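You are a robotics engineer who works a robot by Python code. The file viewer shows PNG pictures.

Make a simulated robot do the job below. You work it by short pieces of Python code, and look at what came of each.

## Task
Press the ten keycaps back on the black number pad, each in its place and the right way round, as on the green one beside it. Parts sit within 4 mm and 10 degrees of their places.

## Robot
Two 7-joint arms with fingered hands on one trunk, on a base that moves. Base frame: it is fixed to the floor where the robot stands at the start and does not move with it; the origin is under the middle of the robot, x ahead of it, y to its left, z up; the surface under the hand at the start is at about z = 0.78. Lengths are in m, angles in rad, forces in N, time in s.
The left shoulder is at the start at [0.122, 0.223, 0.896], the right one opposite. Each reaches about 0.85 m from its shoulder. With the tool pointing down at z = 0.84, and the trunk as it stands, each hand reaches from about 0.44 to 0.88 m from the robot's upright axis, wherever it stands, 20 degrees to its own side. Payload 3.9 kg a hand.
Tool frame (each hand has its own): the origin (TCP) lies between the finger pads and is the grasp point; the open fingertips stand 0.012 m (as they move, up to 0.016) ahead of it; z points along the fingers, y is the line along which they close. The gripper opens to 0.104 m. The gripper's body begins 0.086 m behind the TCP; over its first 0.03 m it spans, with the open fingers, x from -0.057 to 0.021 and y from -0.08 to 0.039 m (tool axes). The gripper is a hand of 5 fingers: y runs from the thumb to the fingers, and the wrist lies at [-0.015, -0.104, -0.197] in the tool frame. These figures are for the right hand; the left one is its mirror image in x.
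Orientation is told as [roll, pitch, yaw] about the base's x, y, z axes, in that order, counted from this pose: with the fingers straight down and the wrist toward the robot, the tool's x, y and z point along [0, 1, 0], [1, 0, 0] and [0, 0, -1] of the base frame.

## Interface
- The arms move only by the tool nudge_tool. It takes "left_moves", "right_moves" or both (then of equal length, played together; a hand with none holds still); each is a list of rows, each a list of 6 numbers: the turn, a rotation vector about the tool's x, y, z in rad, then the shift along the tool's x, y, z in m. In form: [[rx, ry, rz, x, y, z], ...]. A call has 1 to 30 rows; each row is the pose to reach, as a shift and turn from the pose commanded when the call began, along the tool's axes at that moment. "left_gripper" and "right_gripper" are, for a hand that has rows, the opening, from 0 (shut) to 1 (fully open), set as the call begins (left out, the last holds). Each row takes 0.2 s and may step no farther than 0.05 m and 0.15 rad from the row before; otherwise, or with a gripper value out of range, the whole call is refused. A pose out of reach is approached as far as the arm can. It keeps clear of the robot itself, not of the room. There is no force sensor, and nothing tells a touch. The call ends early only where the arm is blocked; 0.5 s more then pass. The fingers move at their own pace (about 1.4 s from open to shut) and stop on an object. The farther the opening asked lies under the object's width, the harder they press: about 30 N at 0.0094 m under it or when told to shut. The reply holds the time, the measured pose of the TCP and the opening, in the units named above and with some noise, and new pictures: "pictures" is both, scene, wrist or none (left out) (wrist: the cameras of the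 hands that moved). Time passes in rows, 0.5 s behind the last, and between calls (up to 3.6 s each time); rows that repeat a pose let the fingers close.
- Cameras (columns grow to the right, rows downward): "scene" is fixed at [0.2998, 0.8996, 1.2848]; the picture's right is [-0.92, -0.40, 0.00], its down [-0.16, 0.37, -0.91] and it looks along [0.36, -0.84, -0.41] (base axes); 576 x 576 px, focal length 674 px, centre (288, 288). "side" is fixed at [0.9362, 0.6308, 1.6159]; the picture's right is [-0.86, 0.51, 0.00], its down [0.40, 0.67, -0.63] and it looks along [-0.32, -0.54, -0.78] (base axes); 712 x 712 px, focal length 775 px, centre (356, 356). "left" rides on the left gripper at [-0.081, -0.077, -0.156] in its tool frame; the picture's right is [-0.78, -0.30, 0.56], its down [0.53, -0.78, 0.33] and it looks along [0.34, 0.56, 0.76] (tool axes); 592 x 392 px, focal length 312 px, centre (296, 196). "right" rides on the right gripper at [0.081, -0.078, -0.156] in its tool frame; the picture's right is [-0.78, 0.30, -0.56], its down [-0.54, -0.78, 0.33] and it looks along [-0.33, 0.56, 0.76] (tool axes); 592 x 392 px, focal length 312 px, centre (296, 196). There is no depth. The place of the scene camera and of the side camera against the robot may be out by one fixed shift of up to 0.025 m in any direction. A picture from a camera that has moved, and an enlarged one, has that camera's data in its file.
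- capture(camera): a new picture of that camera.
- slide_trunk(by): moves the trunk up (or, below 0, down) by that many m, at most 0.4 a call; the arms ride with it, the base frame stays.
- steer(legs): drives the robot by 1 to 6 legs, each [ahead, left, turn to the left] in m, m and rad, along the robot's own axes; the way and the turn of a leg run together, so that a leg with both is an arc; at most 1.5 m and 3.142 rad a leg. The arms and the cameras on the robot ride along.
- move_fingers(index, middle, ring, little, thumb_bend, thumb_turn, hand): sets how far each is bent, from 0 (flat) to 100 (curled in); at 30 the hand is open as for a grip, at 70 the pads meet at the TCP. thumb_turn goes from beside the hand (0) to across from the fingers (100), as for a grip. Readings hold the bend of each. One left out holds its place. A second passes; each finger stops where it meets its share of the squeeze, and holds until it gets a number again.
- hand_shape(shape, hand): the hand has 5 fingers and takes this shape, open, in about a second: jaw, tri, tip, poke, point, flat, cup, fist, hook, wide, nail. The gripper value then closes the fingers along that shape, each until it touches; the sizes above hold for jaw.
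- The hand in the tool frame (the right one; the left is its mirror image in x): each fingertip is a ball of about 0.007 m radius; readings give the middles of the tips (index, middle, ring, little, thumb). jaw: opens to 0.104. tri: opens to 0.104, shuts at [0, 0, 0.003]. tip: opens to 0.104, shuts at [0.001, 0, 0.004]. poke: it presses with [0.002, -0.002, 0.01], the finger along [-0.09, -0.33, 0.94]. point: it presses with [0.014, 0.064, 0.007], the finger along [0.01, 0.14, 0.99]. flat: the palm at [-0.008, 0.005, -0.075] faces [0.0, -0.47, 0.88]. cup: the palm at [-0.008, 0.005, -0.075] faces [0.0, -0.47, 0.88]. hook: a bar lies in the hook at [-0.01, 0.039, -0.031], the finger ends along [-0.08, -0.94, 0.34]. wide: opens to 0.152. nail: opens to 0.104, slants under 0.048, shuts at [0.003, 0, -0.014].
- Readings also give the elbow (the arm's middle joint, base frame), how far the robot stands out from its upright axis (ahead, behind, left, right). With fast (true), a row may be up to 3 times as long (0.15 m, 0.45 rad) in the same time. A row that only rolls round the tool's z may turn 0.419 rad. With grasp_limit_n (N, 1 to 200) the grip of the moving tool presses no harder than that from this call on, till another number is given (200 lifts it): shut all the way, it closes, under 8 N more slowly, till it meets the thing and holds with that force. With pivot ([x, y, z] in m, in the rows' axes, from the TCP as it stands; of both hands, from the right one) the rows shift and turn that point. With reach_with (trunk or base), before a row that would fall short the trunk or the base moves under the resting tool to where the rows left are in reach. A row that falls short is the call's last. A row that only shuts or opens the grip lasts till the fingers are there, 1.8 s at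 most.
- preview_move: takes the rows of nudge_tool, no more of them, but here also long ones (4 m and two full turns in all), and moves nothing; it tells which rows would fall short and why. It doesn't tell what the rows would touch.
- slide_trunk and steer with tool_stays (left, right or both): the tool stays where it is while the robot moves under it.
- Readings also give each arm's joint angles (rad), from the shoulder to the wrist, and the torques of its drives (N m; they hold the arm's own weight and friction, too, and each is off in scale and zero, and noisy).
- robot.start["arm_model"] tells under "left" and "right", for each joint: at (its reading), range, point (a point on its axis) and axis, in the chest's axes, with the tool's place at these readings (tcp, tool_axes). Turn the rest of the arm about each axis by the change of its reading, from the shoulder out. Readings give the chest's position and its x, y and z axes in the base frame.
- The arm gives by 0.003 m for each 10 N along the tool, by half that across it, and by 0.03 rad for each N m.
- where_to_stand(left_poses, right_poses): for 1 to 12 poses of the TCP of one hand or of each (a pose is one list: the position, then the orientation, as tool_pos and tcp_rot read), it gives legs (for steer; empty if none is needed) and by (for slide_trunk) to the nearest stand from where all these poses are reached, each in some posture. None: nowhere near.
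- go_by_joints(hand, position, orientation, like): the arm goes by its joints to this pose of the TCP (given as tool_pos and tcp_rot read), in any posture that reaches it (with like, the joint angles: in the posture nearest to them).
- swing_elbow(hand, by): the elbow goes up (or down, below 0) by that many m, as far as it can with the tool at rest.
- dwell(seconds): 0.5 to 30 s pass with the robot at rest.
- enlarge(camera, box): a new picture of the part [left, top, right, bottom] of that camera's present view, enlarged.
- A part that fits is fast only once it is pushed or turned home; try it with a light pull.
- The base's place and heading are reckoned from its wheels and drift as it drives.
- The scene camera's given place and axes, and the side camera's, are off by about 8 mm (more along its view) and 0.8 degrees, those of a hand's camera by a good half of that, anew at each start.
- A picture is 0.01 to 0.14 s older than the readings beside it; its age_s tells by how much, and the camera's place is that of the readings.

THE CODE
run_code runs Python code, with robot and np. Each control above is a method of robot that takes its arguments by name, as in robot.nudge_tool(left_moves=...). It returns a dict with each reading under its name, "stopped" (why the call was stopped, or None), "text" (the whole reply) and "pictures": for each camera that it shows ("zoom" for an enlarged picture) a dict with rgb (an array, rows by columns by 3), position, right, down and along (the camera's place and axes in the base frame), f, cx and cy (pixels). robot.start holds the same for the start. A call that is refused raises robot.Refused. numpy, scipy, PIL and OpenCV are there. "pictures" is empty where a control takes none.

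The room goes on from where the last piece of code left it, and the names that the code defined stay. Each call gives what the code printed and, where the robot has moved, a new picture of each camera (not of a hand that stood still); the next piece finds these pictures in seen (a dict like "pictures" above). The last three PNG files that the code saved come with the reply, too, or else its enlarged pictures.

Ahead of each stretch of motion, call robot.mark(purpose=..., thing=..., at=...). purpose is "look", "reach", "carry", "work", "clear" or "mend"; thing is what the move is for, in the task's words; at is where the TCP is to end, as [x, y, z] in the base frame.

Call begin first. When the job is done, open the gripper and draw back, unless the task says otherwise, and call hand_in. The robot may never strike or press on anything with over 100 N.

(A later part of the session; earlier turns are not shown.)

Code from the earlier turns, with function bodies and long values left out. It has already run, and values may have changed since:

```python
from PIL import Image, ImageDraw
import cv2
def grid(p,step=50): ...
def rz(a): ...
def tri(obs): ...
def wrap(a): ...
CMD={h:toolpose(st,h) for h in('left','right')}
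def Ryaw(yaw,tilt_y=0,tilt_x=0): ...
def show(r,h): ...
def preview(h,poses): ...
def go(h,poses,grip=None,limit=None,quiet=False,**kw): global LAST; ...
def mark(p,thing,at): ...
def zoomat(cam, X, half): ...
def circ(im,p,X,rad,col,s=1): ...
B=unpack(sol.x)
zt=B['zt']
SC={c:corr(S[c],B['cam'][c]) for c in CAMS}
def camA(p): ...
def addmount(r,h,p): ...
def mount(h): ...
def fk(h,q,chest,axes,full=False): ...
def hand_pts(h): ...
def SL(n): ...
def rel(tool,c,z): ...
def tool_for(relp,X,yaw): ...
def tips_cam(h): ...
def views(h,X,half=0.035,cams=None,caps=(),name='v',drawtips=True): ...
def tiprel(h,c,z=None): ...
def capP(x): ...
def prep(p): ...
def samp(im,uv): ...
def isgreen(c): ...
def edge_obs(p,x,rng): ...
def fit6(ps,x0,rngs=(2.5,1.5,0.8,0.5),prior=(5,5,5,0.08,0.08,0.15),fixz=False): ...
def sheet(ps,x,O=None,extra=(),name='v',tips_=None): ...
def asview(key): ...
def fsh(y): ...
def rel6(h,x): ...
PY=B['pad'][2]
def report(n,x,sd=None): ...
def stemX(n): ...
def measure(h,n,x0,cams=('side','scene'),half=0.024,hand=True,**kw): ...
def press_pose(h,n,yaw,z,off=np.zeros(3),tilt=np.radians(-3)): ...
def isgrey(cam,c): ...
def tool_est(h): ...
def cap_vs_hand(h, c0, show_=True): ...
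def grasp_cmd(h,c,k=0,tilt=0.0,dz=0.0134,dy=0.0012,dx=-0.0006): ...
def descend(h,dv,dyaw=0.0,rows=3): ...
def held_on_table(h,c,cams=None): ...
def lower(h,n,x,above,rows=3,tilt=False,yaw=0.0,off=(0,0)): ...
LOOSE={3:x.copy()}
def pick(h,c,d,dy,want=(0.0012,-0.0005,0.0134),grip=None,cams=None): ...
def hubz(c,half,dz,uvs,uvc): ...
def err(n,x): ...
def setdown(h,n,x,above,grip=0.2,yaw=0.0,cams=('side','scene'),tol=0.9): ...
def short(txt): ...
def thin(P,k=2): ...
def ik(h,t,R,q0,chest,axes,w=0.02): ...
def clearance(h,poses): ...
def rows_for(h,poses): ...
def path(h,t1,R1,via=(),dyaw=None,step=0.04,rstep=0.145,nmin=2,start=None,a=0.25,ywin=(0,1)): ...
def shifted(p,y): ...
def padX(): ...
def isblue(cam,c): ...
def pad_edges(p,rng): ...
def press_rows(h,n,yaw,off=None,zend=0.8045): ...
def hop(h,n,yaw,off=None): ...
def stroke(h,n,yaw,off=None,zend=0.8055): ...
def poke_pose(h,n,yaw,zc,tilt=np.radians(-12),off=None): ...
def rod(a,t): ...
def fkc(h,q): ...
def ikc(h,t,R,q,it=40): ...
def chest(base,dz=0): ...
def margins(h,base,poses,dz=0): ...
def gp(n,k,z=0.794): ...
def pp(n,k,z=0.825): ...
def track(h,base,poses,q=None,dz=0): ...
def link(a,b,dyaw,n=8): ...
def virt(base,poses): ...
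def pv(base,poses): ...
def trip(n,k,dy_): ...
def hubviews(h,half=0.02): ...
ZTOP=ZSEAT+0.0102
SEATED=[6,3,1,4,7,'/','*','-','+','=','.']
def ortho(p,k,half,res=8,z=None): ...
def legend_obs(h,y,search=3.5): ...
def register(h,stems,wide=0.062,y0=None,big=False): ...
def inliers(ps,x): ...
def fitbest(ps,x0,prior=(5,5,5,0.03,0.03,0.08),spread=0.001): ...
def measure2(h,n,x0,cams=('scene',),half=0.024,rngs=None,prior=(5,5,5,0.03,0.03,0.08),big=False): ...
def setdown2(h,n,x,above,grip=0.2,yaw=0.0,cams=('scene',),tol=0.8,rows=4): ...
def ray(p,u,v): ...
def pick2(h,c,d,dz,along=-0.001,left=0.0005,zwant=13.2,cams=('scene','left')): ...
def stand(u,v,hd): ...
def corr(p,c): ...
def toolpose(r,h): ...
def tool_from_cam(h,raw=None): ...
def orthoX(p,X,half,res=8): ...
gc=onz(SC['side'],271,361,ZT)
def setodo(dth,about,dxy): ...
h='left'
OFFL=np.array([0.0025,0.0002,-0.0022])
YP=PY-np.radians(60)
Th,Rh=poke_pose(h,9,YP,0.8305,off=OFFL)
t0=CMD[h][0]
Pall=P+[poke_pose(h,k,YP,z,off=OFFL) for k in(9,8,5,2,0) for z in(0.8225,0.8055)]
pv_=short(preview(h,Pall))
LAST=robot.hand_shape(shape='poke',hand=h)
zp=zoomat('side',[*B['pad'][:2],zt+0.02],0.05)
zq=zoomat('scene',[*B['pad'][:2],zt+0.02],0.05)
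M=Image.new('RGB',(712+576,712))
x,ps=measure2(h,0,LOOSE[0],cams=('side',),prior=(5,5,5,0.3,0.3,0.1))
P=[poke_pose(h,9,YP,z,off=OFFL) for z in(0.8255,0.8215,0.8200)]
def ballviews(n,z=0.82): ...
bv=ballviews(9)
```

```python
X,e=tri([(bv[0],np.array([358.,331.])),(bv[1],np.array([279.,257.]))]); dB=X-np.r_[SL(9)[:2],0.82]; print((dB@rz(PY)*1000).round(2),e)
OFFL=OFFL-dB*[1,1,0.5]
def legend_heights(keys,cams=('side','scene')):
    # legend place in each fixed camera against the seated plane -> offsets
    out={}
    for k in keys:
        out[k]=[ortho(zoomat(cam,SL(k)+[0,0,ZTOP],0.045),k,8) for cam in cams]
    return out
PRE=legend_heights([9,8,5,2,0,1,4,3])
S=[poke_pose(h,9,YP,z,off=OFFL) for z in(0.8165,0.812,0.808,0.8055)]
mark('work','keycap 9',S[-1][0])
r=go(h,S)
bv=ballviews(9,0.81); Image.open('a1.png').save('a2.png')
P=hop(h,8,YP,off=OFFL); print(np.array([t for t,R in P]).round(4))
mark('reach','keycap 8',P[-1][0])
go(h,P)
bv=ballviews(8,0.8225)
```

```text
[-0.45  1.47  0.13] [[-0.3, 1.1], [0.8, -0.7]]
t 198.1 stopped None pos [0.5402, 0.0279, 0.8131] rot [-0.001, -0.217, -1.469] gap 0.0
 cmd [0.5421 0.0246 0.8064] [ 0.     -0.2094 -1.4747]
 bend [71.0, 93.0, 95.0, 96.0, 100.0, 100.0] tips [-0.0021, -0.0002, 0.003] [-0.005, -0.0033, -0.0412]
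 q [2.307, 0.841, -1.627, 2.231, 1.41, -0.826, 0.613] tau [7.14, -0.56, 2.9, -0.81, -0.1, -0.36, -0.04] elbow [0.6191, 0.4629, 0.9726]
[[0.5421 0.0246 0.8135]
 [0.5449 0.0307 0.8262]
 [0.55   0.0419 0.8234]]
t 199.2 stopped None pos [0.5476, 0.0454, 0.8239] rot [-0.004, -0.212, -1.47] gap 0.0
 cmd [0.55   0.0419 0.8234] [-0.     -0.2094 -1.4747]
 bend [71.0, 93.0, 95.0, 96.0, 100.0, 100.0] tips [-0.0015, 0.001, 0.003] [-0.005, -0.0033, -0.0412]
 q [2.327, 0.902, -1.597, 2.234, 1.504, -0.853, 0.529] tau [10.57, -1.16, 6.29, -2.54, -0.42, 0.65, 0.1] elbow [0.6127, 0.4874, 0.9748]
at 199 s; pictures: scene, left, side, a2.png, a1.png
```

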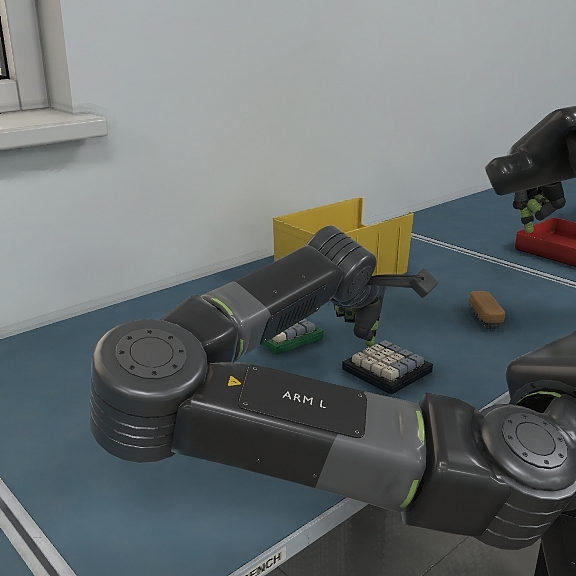

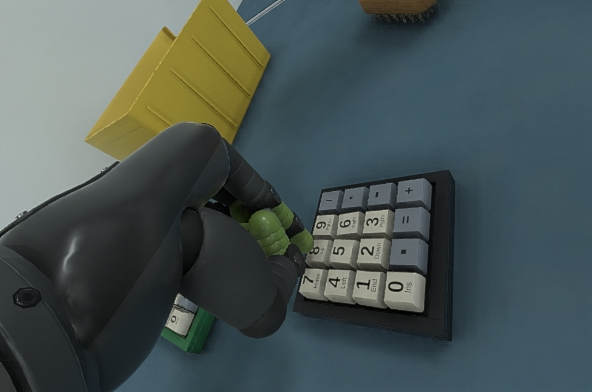

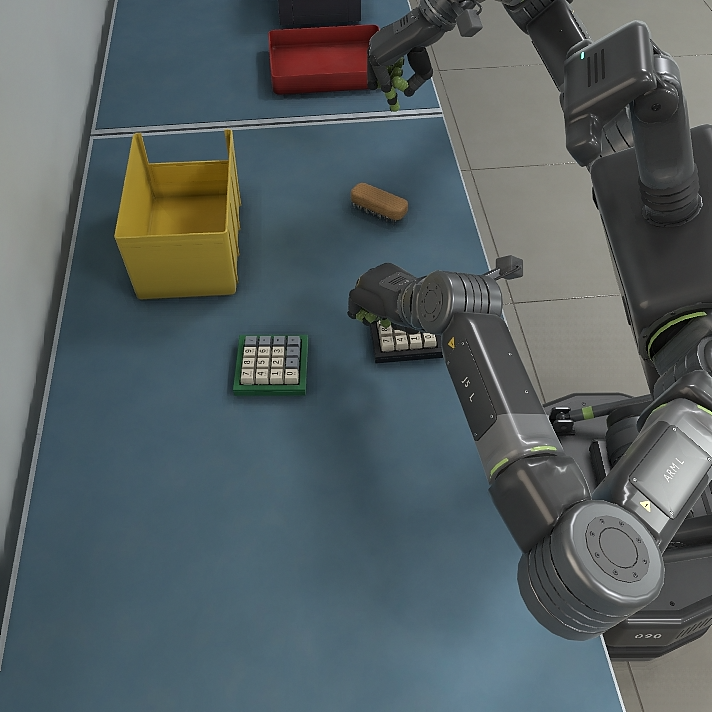

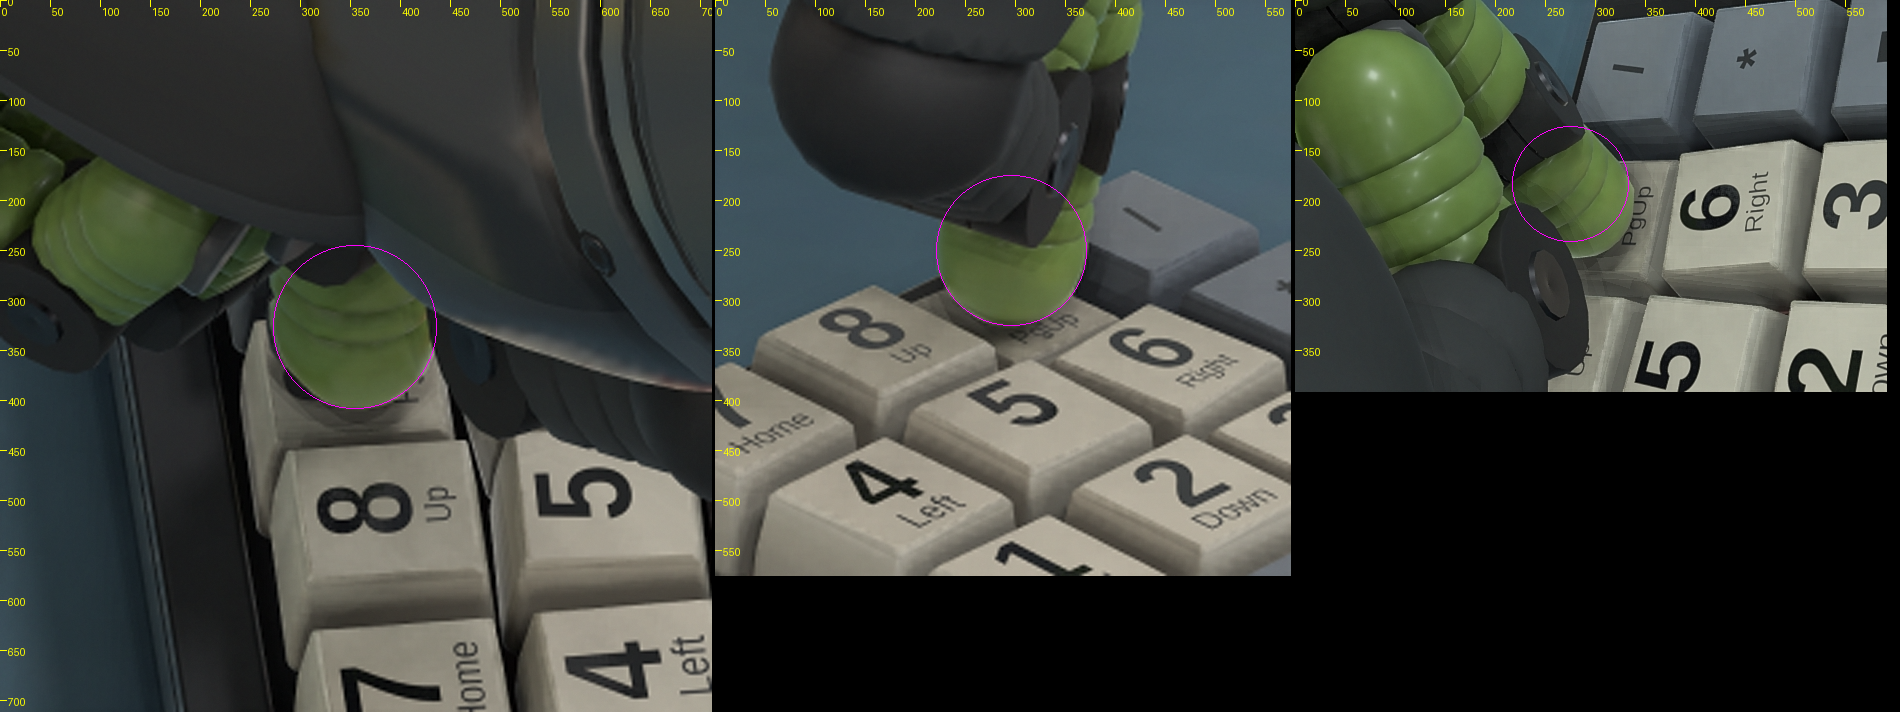

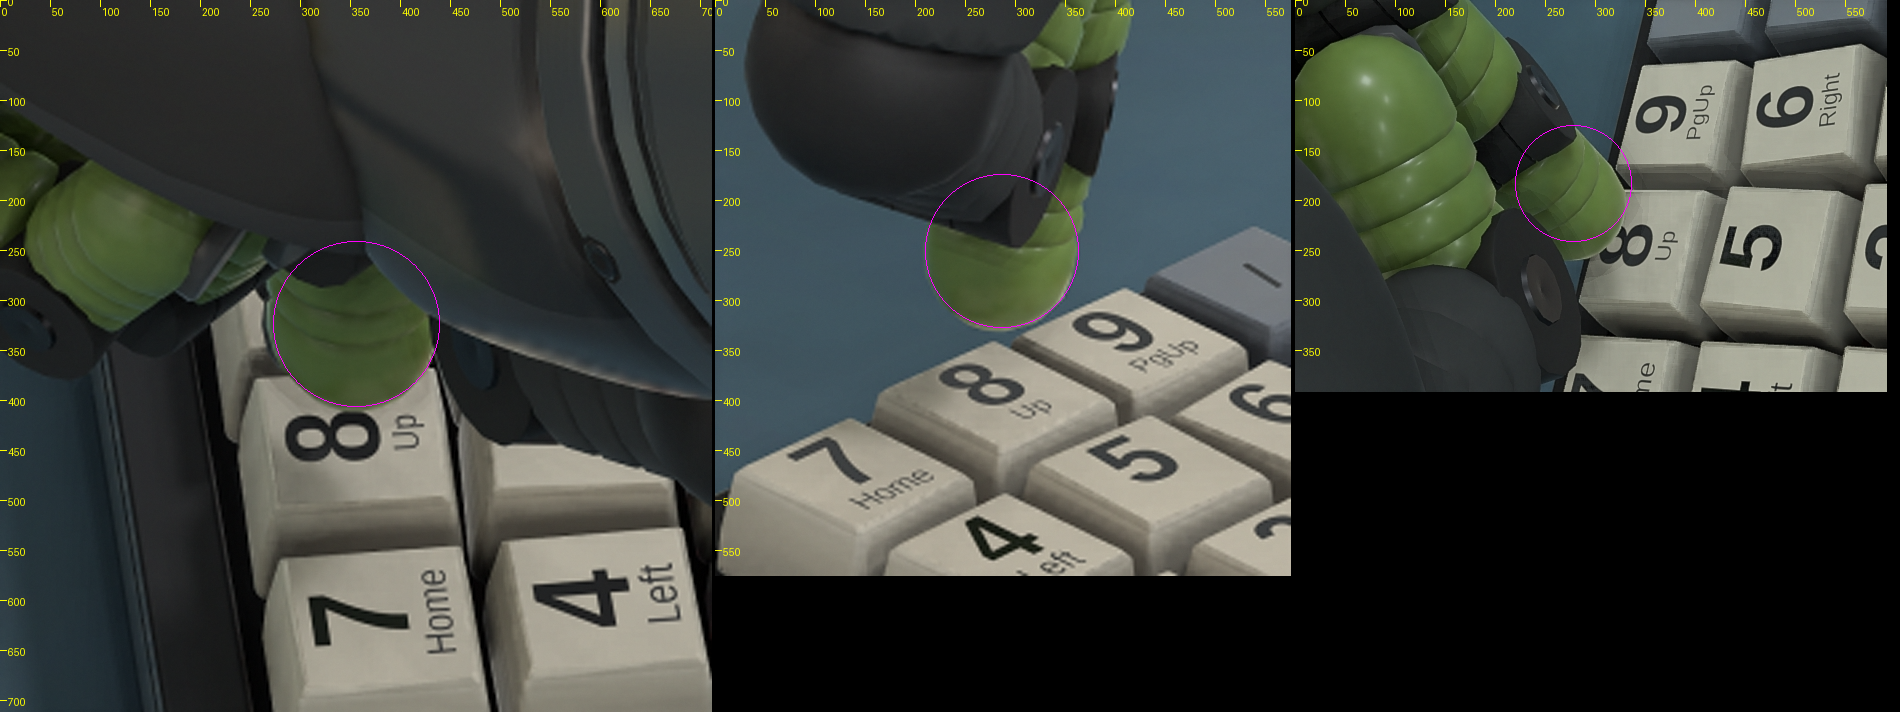

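```python
hp=lambda z:z-cv2.GaussianBlur(z,(0,0),12)
def match(a,b,m=24):
    a=hp(a)[m:-m,m:-m]; Cc=cv2.matchTemplate(hp(b),a,cv2.TM_CCOEFF_NORMED); i,j=np.unravel_index(Cc.argmax(),Cc.shape)
    if min(i,j)==0 or max(i,j)==Cc.shape[0]-1: return np.array([np.nan,np.nan]),0
    di=0.5*(Cc[i-1,j]-Cc[i+1,j])/(Cc[i-1,j]-2*Cc[i,j]+Cc[i+1,j]); dj=0.5*(Cc[i,j-1]-Cc[i,j+1])/(Cc[i,j-1]-2*Cc[i,j]+Cc[i,j+1])
    return (np.array([i+di,j+dj])-(Cc.shape[0]-1)/2)/8,Cc.max()
def slope(cam,k):
    v=(SL(k)+[0,0,ZTOP]-SC[cam]['position'])@rz(PY); return v[:2]/-v[2]
def drop(keys):
    pz=zoomat('scene',np.r_[B['pad'][:2],ZTOP],0.05)
    for k in keys:
        s,c=match(PRE[k][1],ortho(pz,k,8)); sl=slope('scene',k); print('cap',k,'height change mm',round(s@sl/(sl@sl),2),'across',round(np.cross(sl,s)/np.linalg.norm(sl),2),'corr',round(c,2))
for k in PRE:
    s,c=match(PRE[k][0],PRE[k][1]); dsl=slope('scene',k)-slope('side',k); print('before: cap',k,'top over seated plane',round(s@dsl/(dsl@dsl),2),round(c,2))
drop([9,8,5,2,0])
```

```text
before: cap 9 top over seated plane 1.58 0.8
before: cap 8 top over seated plane 1.66 0.99
before: cap 5 top over seated plane 1.58 0.99
before: cap 2 top over seated plane 1.58 0.96
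before: cap 0 top over seated plane 1.67 0.99
before: cap 1 top over seated plane 0.36 0.99
before: cap 4 top over seated plane 0.36 0.99
before: cap 3 top over seated plane nan 0
cap 9 height change mm -1.23 across -0.0 corr 0.97
cap 8 height change mm 0.0 across -0.02 corr 0.99
cap 5 height change mm -0.0 across -0.01 corr 0.99
cap 2 height change mm 0.0 across -0.02 corr 1.0
cap 0 height change mm 0.01 across -0.01 corr 1.0
at 199 s; pictures: 1576_zoom.png
```

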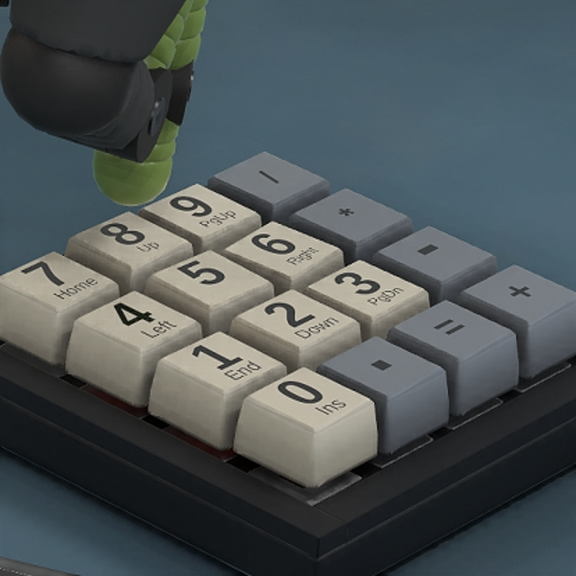

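```python
SEATED.append(9) if False else None
S=stroke(h,8,YP,off=OFFL); mark('work','keycap 8',S[-1][0]); r=go(h,S,quiet=True); print(8,r['left_tool_pos'],CMD[h][0].round(4),r['stopped'])
for k in(5,2,0):
    P=hop(h,k,YP,off=OFFL)+stroke(h,k,YP,off=OFFL)
    pv_=short(preview(h,P)); assert 'every row' in pv_,pv_
    mark('work',f'keycap {k}',P[-1][0]); r=go(h,P,quiet=True); print(k,len(P),r['left_tool_pos'],CMD[h][0].round(4),r['stopped'])
    pz=zoomat('scene',np.r_[SL(k)[:2],0.808],0.024); Image.fromarray(pz['rgb']).save(f'p{k}.png')
M=Image.new('RGB',(576*3,576))
for i,k in enumerate((5,2,0)): M.paste(Image.open(f'p{k}.png'),(576*i,0))
M.save('a2.png')
t0,Ra=CMD[h]
T=t0+rz(PY)@[0.055,0.045,0]+[0,0,0.075]
P=[(np.r_[t0[:2],0.8135],Ra)]+path(h,T,Ra,via=[t0+[0,0,0.05]],step=0.03,start=(np.r_[t0[:2],0.8135],Ra))
pv_=short(preview(h,P)); print(pv_); assert 'every row' in pv_
mark('clear','keycap 0',T); go(h,P)
drop([9,8,5,2,0,1,4,3])
zp=zoomat('side',[*B['pad'][:2],zt+0.02],0.05); zq=zoomat('scene',[*B['pad'][:2],zt+0.02],0.05)
M=Image.new('RGB',(712+576,712)); M.paste(Image.fromarray(zp['rgb']),(0,0)); M.paste(Image.fromarray(zq['rgb']),(712,0)); M.save('a1.png')
```

```text
8 [0.5487, 0.0447, 0.8127] [0.55   0.0419 0.8064] None
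5 7 [0.5298, 0.0525, 0.8131] [0.5327 0.0498 0.8064] None
2 7 [0.5149, 0.0598, 0.8108] [0.5153 0.0577 0.8064] None
0 7 [0.5043, 0.0838, 0.8141] [0.5059 0.083  0.8064] None
every row is in reach
t 207.3 stopped None pos [0.5734, 0.1038, 0.8823] rot [-0.002, -0.21, -1.471] gap 0.0
 cmd [0.5746 0.1011 0.8814] [-0.     -0.2094 -1.4747]
 bend [71.0, 93.0, 95.0, 96.0, 100.0, 100.0] tips [-0.0015, 0.0011, 0.0027] [-0.006, -0.0029, -0.0411]
 q [2.395, 1.084, -1.482, 2.185, 1.813, -0.988, 0.255] tau [9.36, -1.68, 6.03, -2.5, -0.39, 0.75, 0.12] elbow [0.5862, 0.541, 0.9701]
cap 9 height change mm -1.23 across -0.0 corr 0.98
cap 8 height change mm -1.21 across 0.23 corr 0.97
cap 5 height change mm -1.16 across -0.08 corr 0.99
cap 2 height change mm -1.18 across 0.11 corr 0.99
cap 0 height change mm -1.09 across -0.06 corr 0.99
cap 1 height change mm 0.0 across -0.01 corr 0.99
cap 4 height change mm 0.01 across 0.0 corr 1.0
cap 3 height change mm 0.0 across -0.01 corr 1.0
at 207 s; pictures: scene, left, side, p0.png, a2.png, a1.png
```

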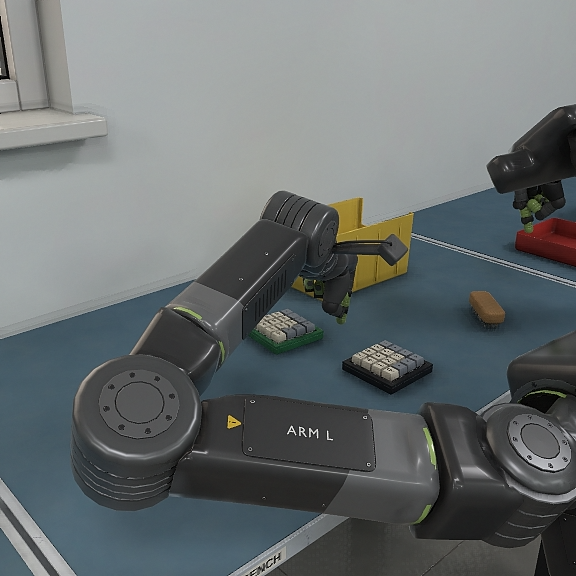

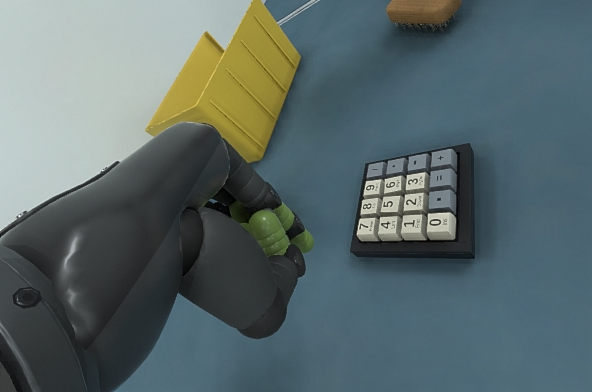

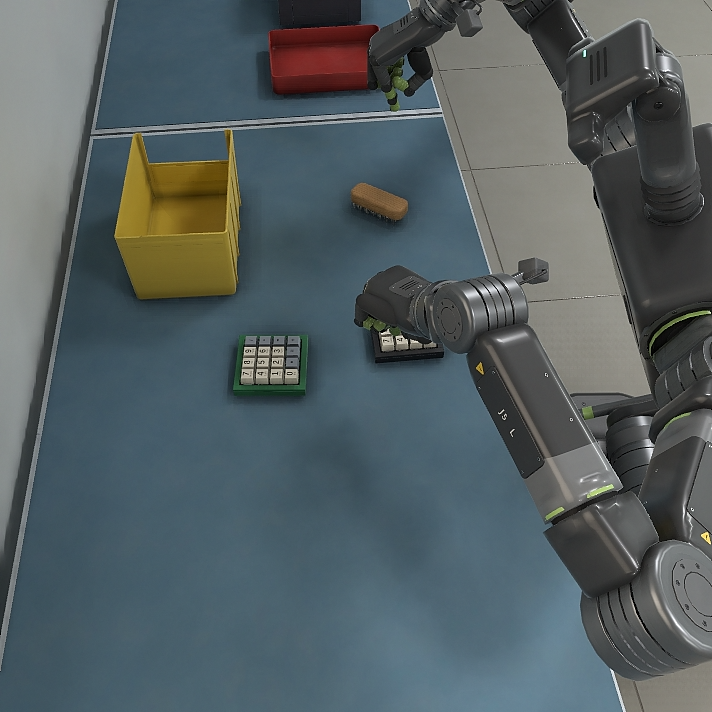

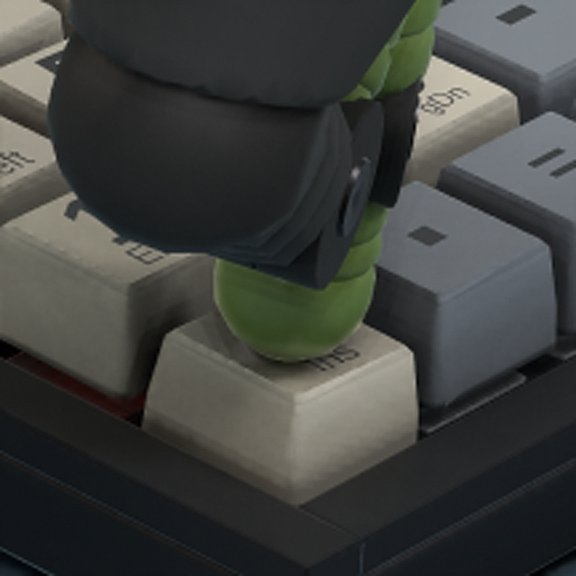

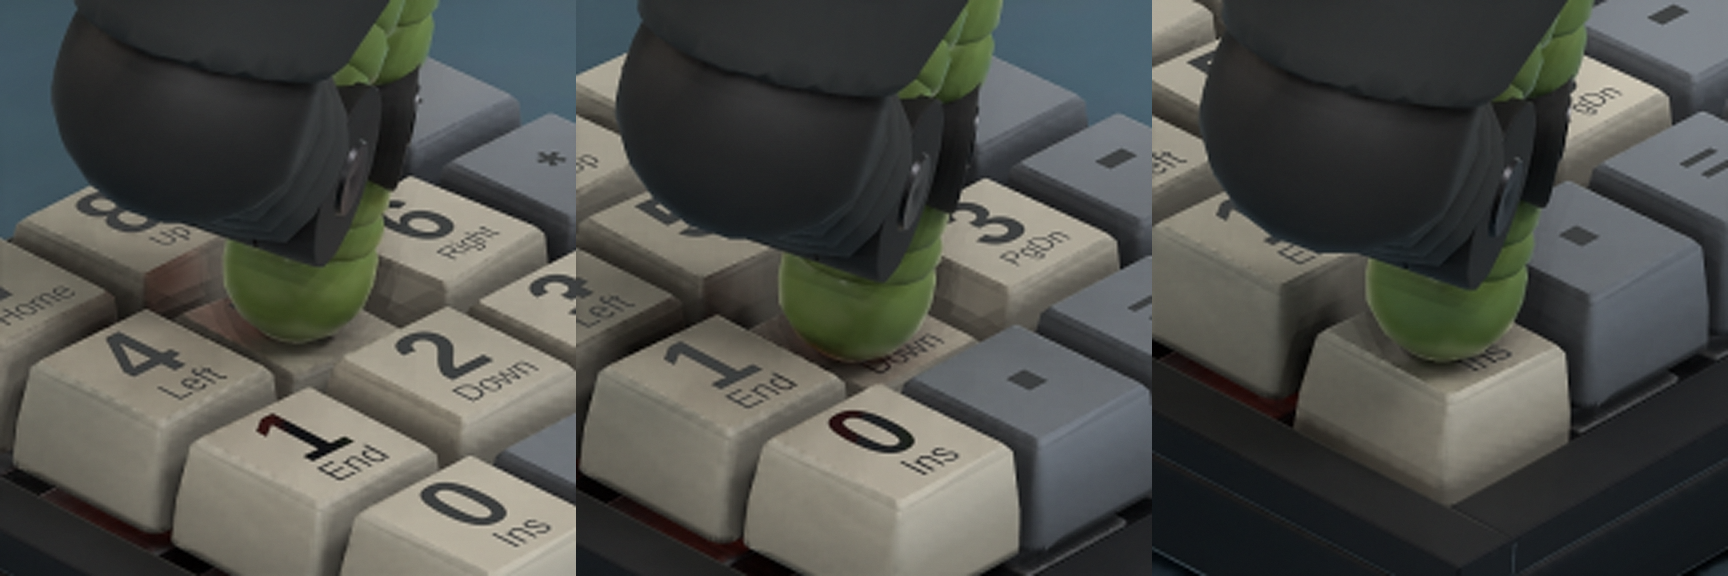

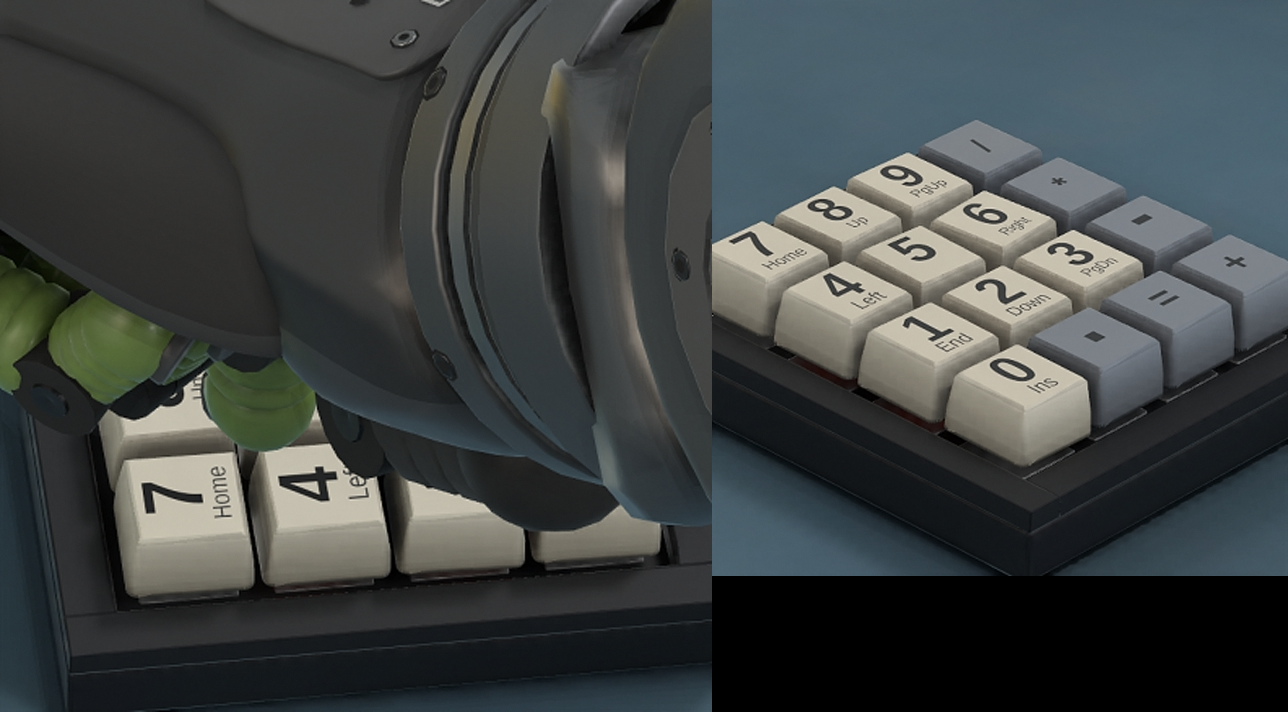

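```python
SCN=zoomat('scene',np.r_[B['pad'][:2],ZTOP],0.058)
t0,Ra=CMD[h]
T=np.array([0.645,0.30,0.94]); Rt=Ryaw(np.radians(-45))
P=path(h,T,Rt,via=[t0+[0.01,0.04,0.04]],step=0.04,a=0.25)
pv_=short(preview(h,P)); print(len(P),pv_); assert 'every row' in pv_
mark('clear','black number pad',T)
r=go(h,P,grip=1.0); print(r['left_shape'])
```

```text
8 every row is in reach
t 210.1 stopped None pos [0.6423, 0.304, 0.941] rot [-0.002, 0.002, -0.782] gap 0.0
 cmd [0.645 0.3   0.94 ] [ 0.      0.     -0.7854]
 bend [71.0, 93.0, 95.0, 96.0, 100.0, 100.0] tips [-0.0015, 0.0011, 0.0027] [-0.006, -0.0029, -0.0411]
 q [2.588, 1.381, -1.325, 2.068, 1.799, -1.669, 0.51] tau [5.41, -6.05, 4.8, -2.56, -0.47, 0.58, 0.07] elbow [0.5302, 0.6224, 0.9505]
poke
at 210 s; pictures: scene, left, side, 1593_zoom.png
```

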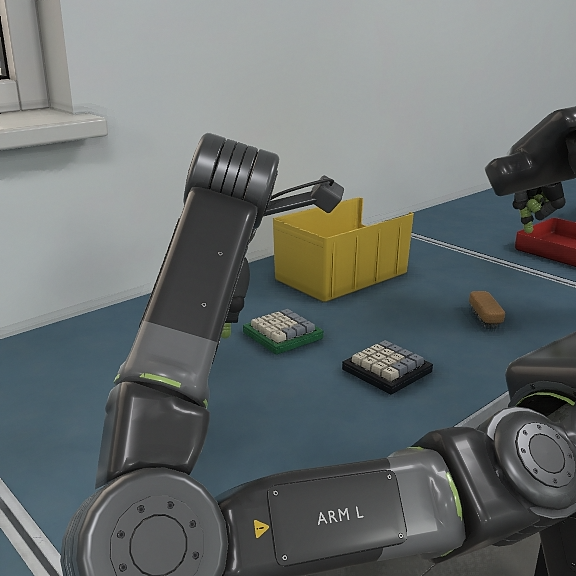

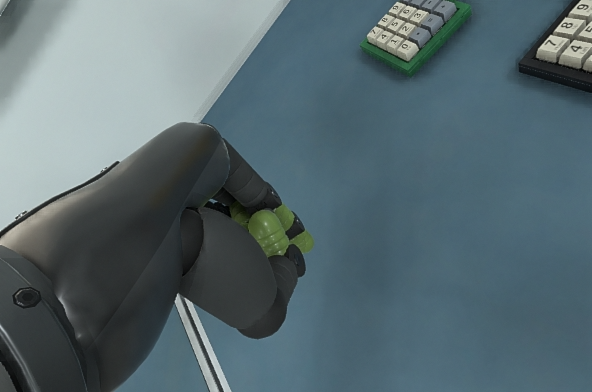

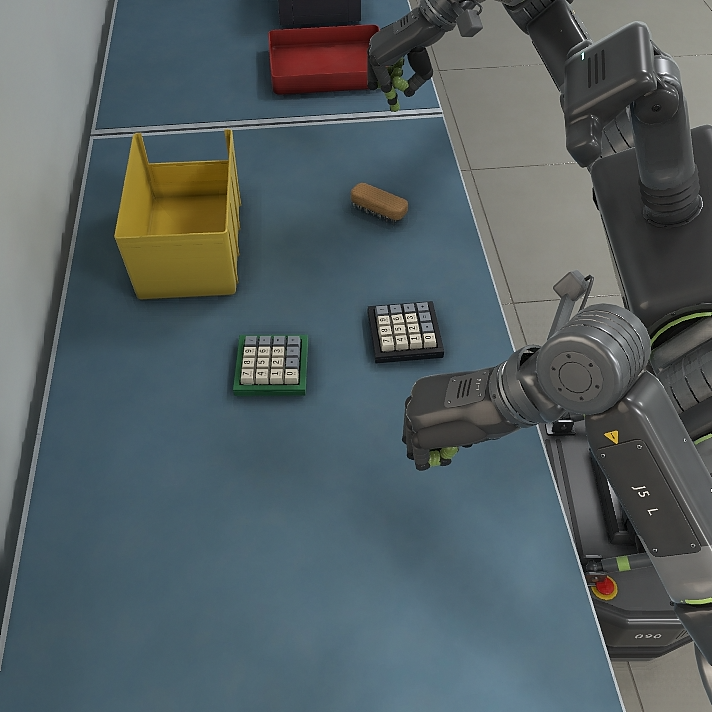

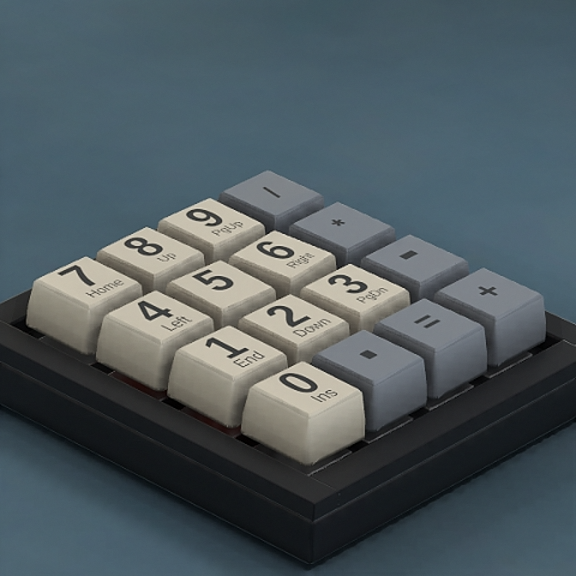

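```python
Xc=np.r_[B['pad'][:2],ZTOP]
pS=zoomat('side',Xc,0.052); pC=zoomat('scene',Xc,0.058); pG=zoomat('side',gc,0.052)
keys=[7,8,9,'/',4,5,6,'*',1,2,3,'-',0,'.','=','+']
H={}
for k in keys:
    s,c=match(ortho(pS,k,8),ortho(pC,k,8),m=20); dsl=slope('scene',k)-slope('side',k); H[k]=(s@dsl/(dsl@dsl),c)
g=np.mean([H[k][0] for k in keys if isinstance(k,str)])
print('height over the grey keys, mm',{k:(round(float(H[k][0]-g),2),round(float(H[k][1]),2)) for k in keys})
# legends against the green pad
res=8; A=orthoX(pS,Xc,44); G0=orthoX(pG,gc,46)
def best(tpl,img,angs):
    bb=(-1,)
    for an in angs:
        Mr=cv2.getRotationMatrix2D(((tpl.shape[1]-1)/2,(tpl.shape[0]-1)/2),an,1); t_=cv2.warpAffine(tpl,Mr,tpl.shape[::-1])[12:-12,12:-12]
        Cc=cv2.matchTemplate(img,t_,cv2.TM_CCOEFF_NORMED); i,j=np.unravel_index(Cc.argmax(),Cc.shape)
        if Cc.max()>bb[0]: bb=(Cc.max(),an,np.array([i,j])+(np.array(t_.shape)-1)/2)
    return bb
rows=[]
for k in keys:
    pc_=((SL(k)-np.r_[Xc[:2],0])@rz(PY))[:2]*8000+(A.shape[0]-1)/2; i,j=np.round(pc_).astype(int)
    tpl=A[i-64:i+65,j-64:j+65]
    i0,j0=i+16,j+16; lo=np.maximum([i0-110,j0-110],0); sc,an,at=best(tpl,G0[lo[0]:i0+110,lo[1]:j0+110],np.arange(-14,8,0.5))
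    rows.append((k,sc,an,np.array([i,j],float),at+lo))
Pa=np.array([r_[3] for r_ in rows]); Pg=np.array([r_[4] for r_ in rows]); ca,cg=Pa.mean(0),Pg.mean(0)
Uu,_,Vt=np.linalg.svd((Pa-ca).T@(Pg-cg)); Rr=Vt.T@Uu.T; ang=np.degrees(np.arctan2(Rr[1,0],Rr[0,0])); print('green pad turned by',round(ang,1))
for r_,e_ in zip(rows,((Pa-ca)-(Pg-cg)@Rr)/8): print(r_[0],'match',round(float(r_[1]),2),'turn',round(ang-r_[2],1),'offset mm',e_.round(2))
im=np.hstack([cv2.resize(A,(700,700)),cv2.resize(G0,(700,700))]); 
Image.fromarray(np.clip(np.hstack([im[::-1,:700][:,::-1],im[::-1,700:][:,::-1]]),0,255).astype(np.uint8)).save('v.png')
```

```text
height over the grey keys, mm {7: (0.17, 0.99), 8: (0.18, 0.99), 9: (0.08, 0.99), '/': (0.0, 0.99), 4: (0.08, 0.99), 5: (0.08, 0.99), 6: (0.18, 0.99), '*': (-0.01, 0.97), 1: (0.07, 0.99), 2: (0.08, 0.99), 3: (0.18, 0.99), '-': (-0.0, 0.99), 0: (0.19, 0.99), '.': (0.01, 0.99), '=': (0.01, 0.99), '+': (0.0, 0.98)}
green pad turned by 0.9
7 match 0.42 turn -6.6 offset mm [-5.06 -9.87]
8 match 0.46 turn 9.9 offset mm [-0.27 -2.19]
9 match 0.43 turn 6.4 offset mm [ 1.04 -1.96]
/ match 0.32 turn 3.4 offset mm [ 1.09 -9.84]
4 match 0.36 turn 14.9 offset mm [-2.47  4.16]
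5 match 0.54 turn 14.9 offset mm [-0.92  4.14]
6 match 0.48 turn 3.4 offset mm [ 1.01 -4.01]
* match 0.41 turn 14.9 offset mm [3.44 4.08]
1 match 0.99 turn 5.4 offset mm [-3.1   3.25]
2 match 0.99 turn 5.9 offset mm [-0.8   3.09]
3 match 0.98 turn 7.4 offset mm [1.5  2.93]
- match 0.99 turn 6.4 offset mm [3.8  2.89]
0 match 0.99 turn 5.9 offset mm [-3.26  0.95]
. match 0.99 turn 6.9 offset mm [-0.96  0.91]
= match 0.99 turn 7.4 offset mm [1.34 0.76]
+ match 0.99 turn 6.4 offset mm [3.64 0.72]
at 210 s; pictures: v.png
```

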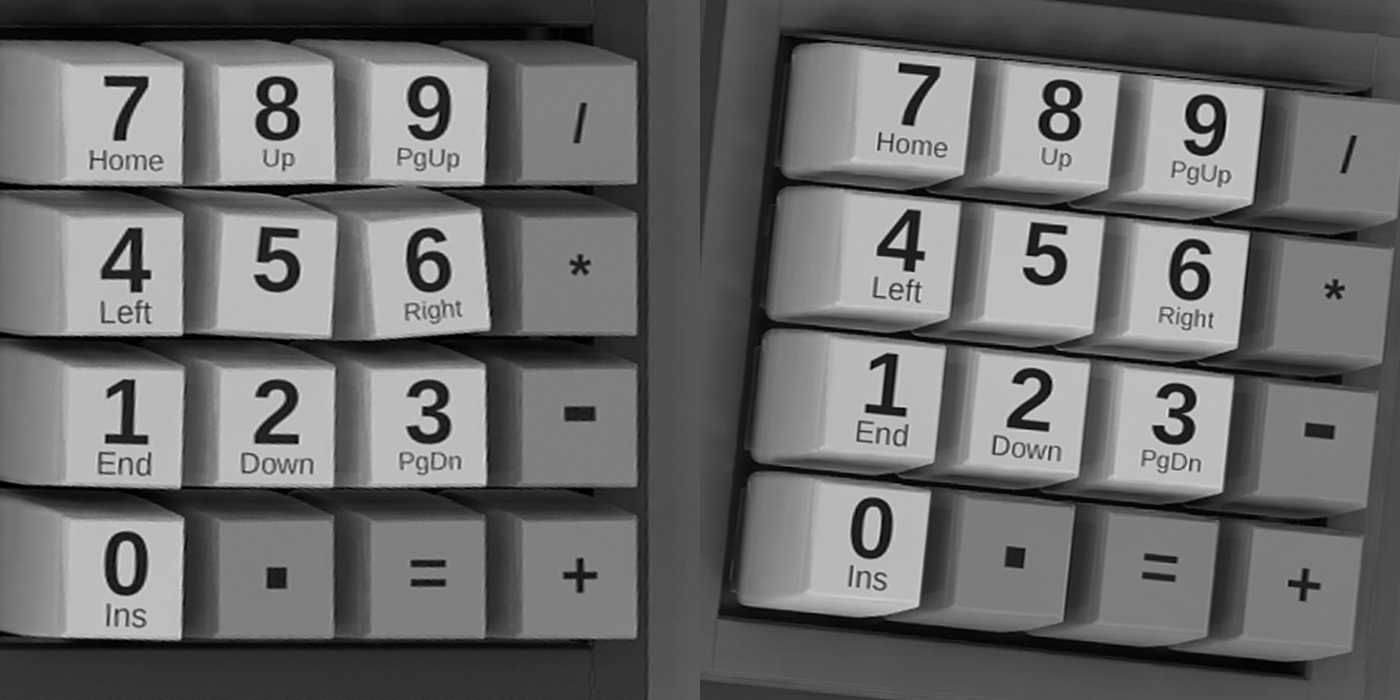

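```python
rows=[]
for k in keys:
    pc_=((SL(k)-np.r_[Xc[:2],0])@rz(PY))[:2]*8000+(A.shape[0]-1)/2; i,j=np.round(pc_).astype(int)
    tpl=A[i-64:i+65,j-64:j+65]
    i0,j0=i+16,j+16; lo=np.maximum([i0-135,j0-135],0); sc,an,at=best(tpl,G0[lo[0]:i0+135,lo[1]:j0+135],np.arange(-16,3,0.5))
    rows.append((k,sc,an,np.array([i,j],float),at+lo))
good=[r_ for r_ in rows if r_[1]>0.9]
Pa=np.array([r_[3] for r_ in good]); Pg=np.array([r_[4] for r_ in good]); ca,cg=Pa.mean(0),Pg.mean(0)
Uu,_,Vt=np.linalg.svd((Pa-ca).T@(Pg-cg)); Rr=Vt.T@Uu.T; ang=np.degrees(np.arctan2(Rr[1,0],Rr[0,0])); print('green pad turned by',round(ang,1),len(good))
for r_,e_ in zip(good,((Pa-ca)-(Pg-cg)@Rr)/8): print(r_[0],'match',round(float(r_[1]),2),'turn',round(ang-r_[2],1),'offset mm',e_.round(2))
print([(r_[0],round(float(r_[1]),2)) for r_ in rows if r_[1]<=0.9])
mark('clear','black number pad',CMD['left'][0])
r=robot.hand_shape(shape='jaw',hand='left')
mark('clear','black number pad',CMD['right'][0])
r=robot.hand_shape(shape='jaw',hand='right'); print(r['left_finger_gap'],r['right_finger_gap'],r['left_tool_pos'],r['right_tool_pos'])
now=robot.capture(camera='side')['pictures']['side']['rgb']
Image.fromarray(np.hstack([robot.start['pictures']['side']['rgb'],now])).save('a1.png')
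```

```text
green pad turned by -5.9 16
7 match 0.97 turn -1.4 offset mm [ 0.02 -0.17]
8 match 0.99 turn 1.1 offset mm [-0.07 -0.08]
9 match 0.98 turn -1.4 offset mm [0.08 0.04]
/ match 0.98 turn 0.1 offset mm [-0.01  0.13]
4 match 0.99 turn 0.1 offset mm [-0.02  0.03]
5 match 1.0 turn -3.4 offset mm [0.03 0.01]
6 match 0.98 turn 4.6 offset mm [-0.05 -0.15]
* match 0.98 turn 0.6 offset mm [-0.03  0.08]
1 match 0.99 turn -1.4 offset mm [-0.04 -0.01]
2 match 0.99 turn -0.9 offset mm [ 0.01 -0.03]
3 match 0.98 turn 0.6 offset mm [ 0.04 -0.05]
- match 0.99 turn -0.4 offset mm [0.08 0.06]
0 match 0.99 turn -0.9 offset mm [-0.06 -0.06]
. match 0.99 turn 0.1 offset mm [-0.03  0.05]
= match 0.99 turn 0.6 offset mm [0.01 0.03]
+ match 0.99 turn -0.4 offset mm [0.04 0.13]
[]
0.1013 0.0915 [0.6423, 0.304, 0.941] [0.3661, -0.2338, 0.9402]
at 212 s; pictures: scene, right, left, side, a1.png
```

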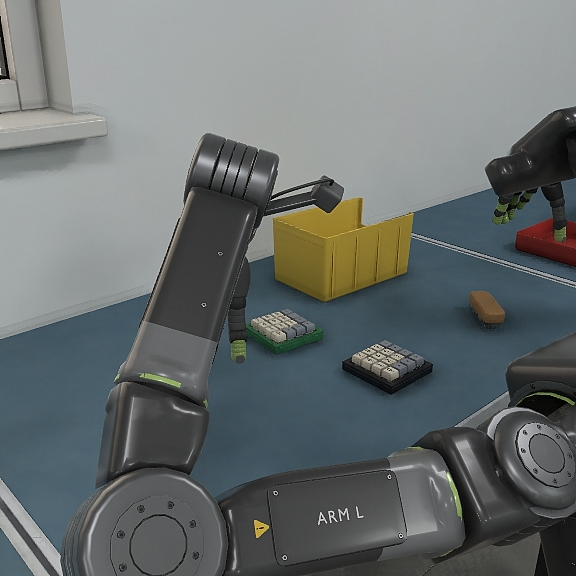

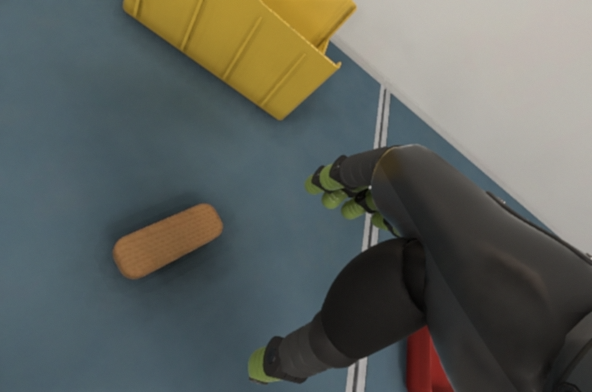

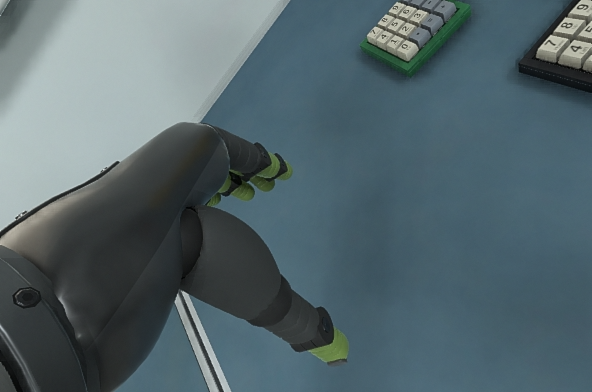

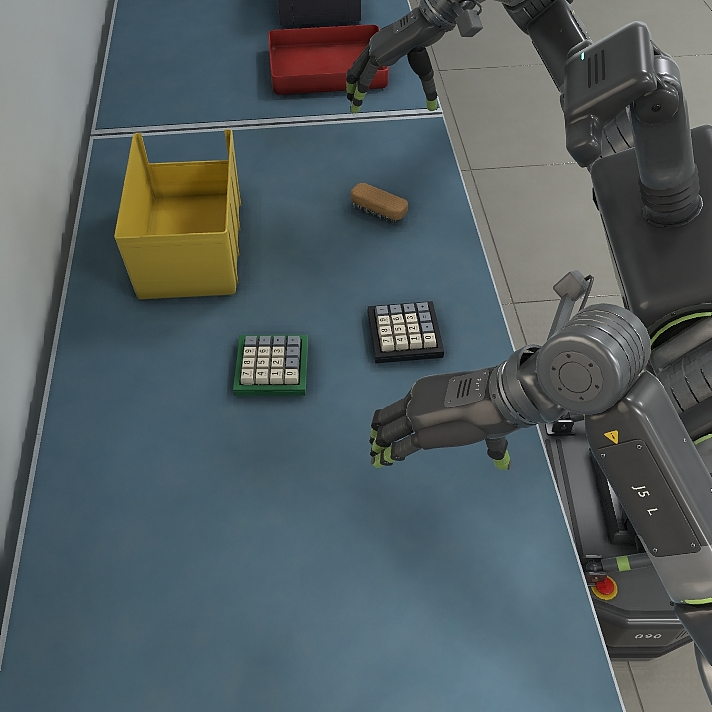

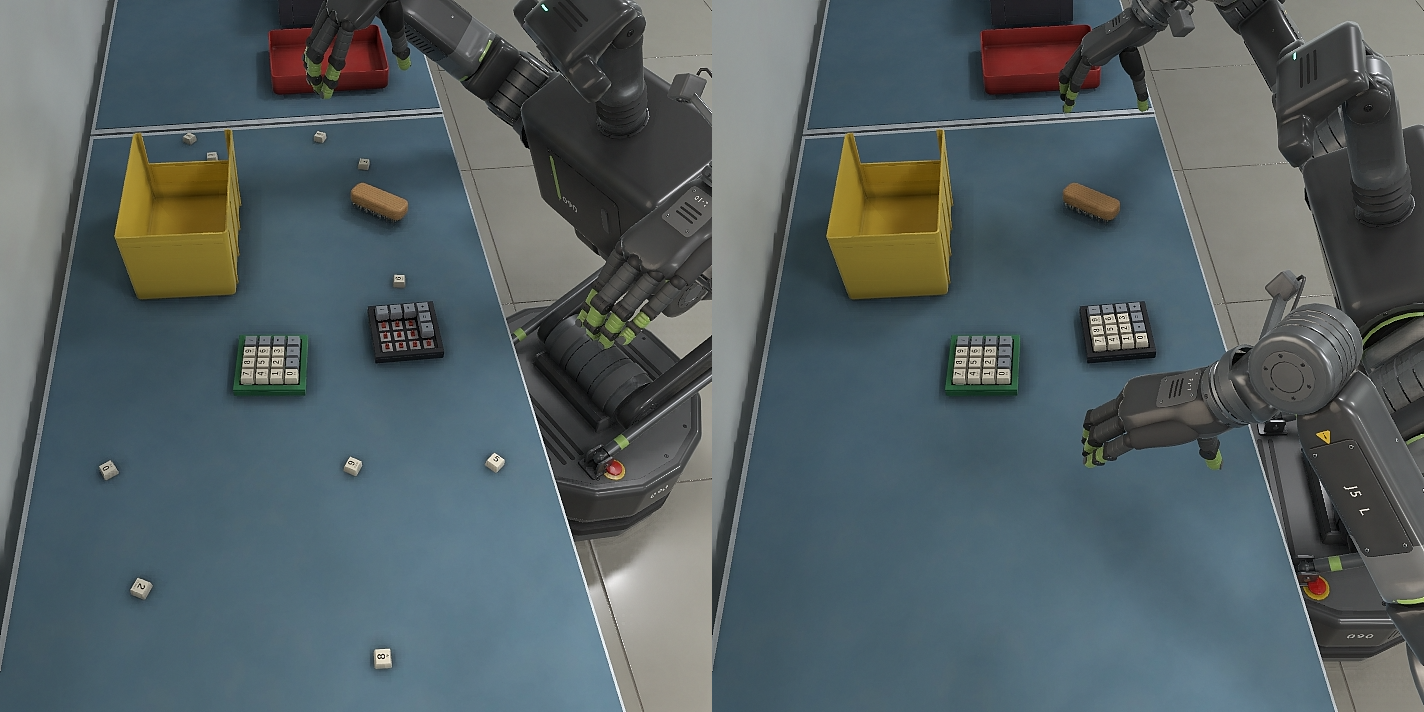

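Request:
hand_in()

```text
Handed in.
```

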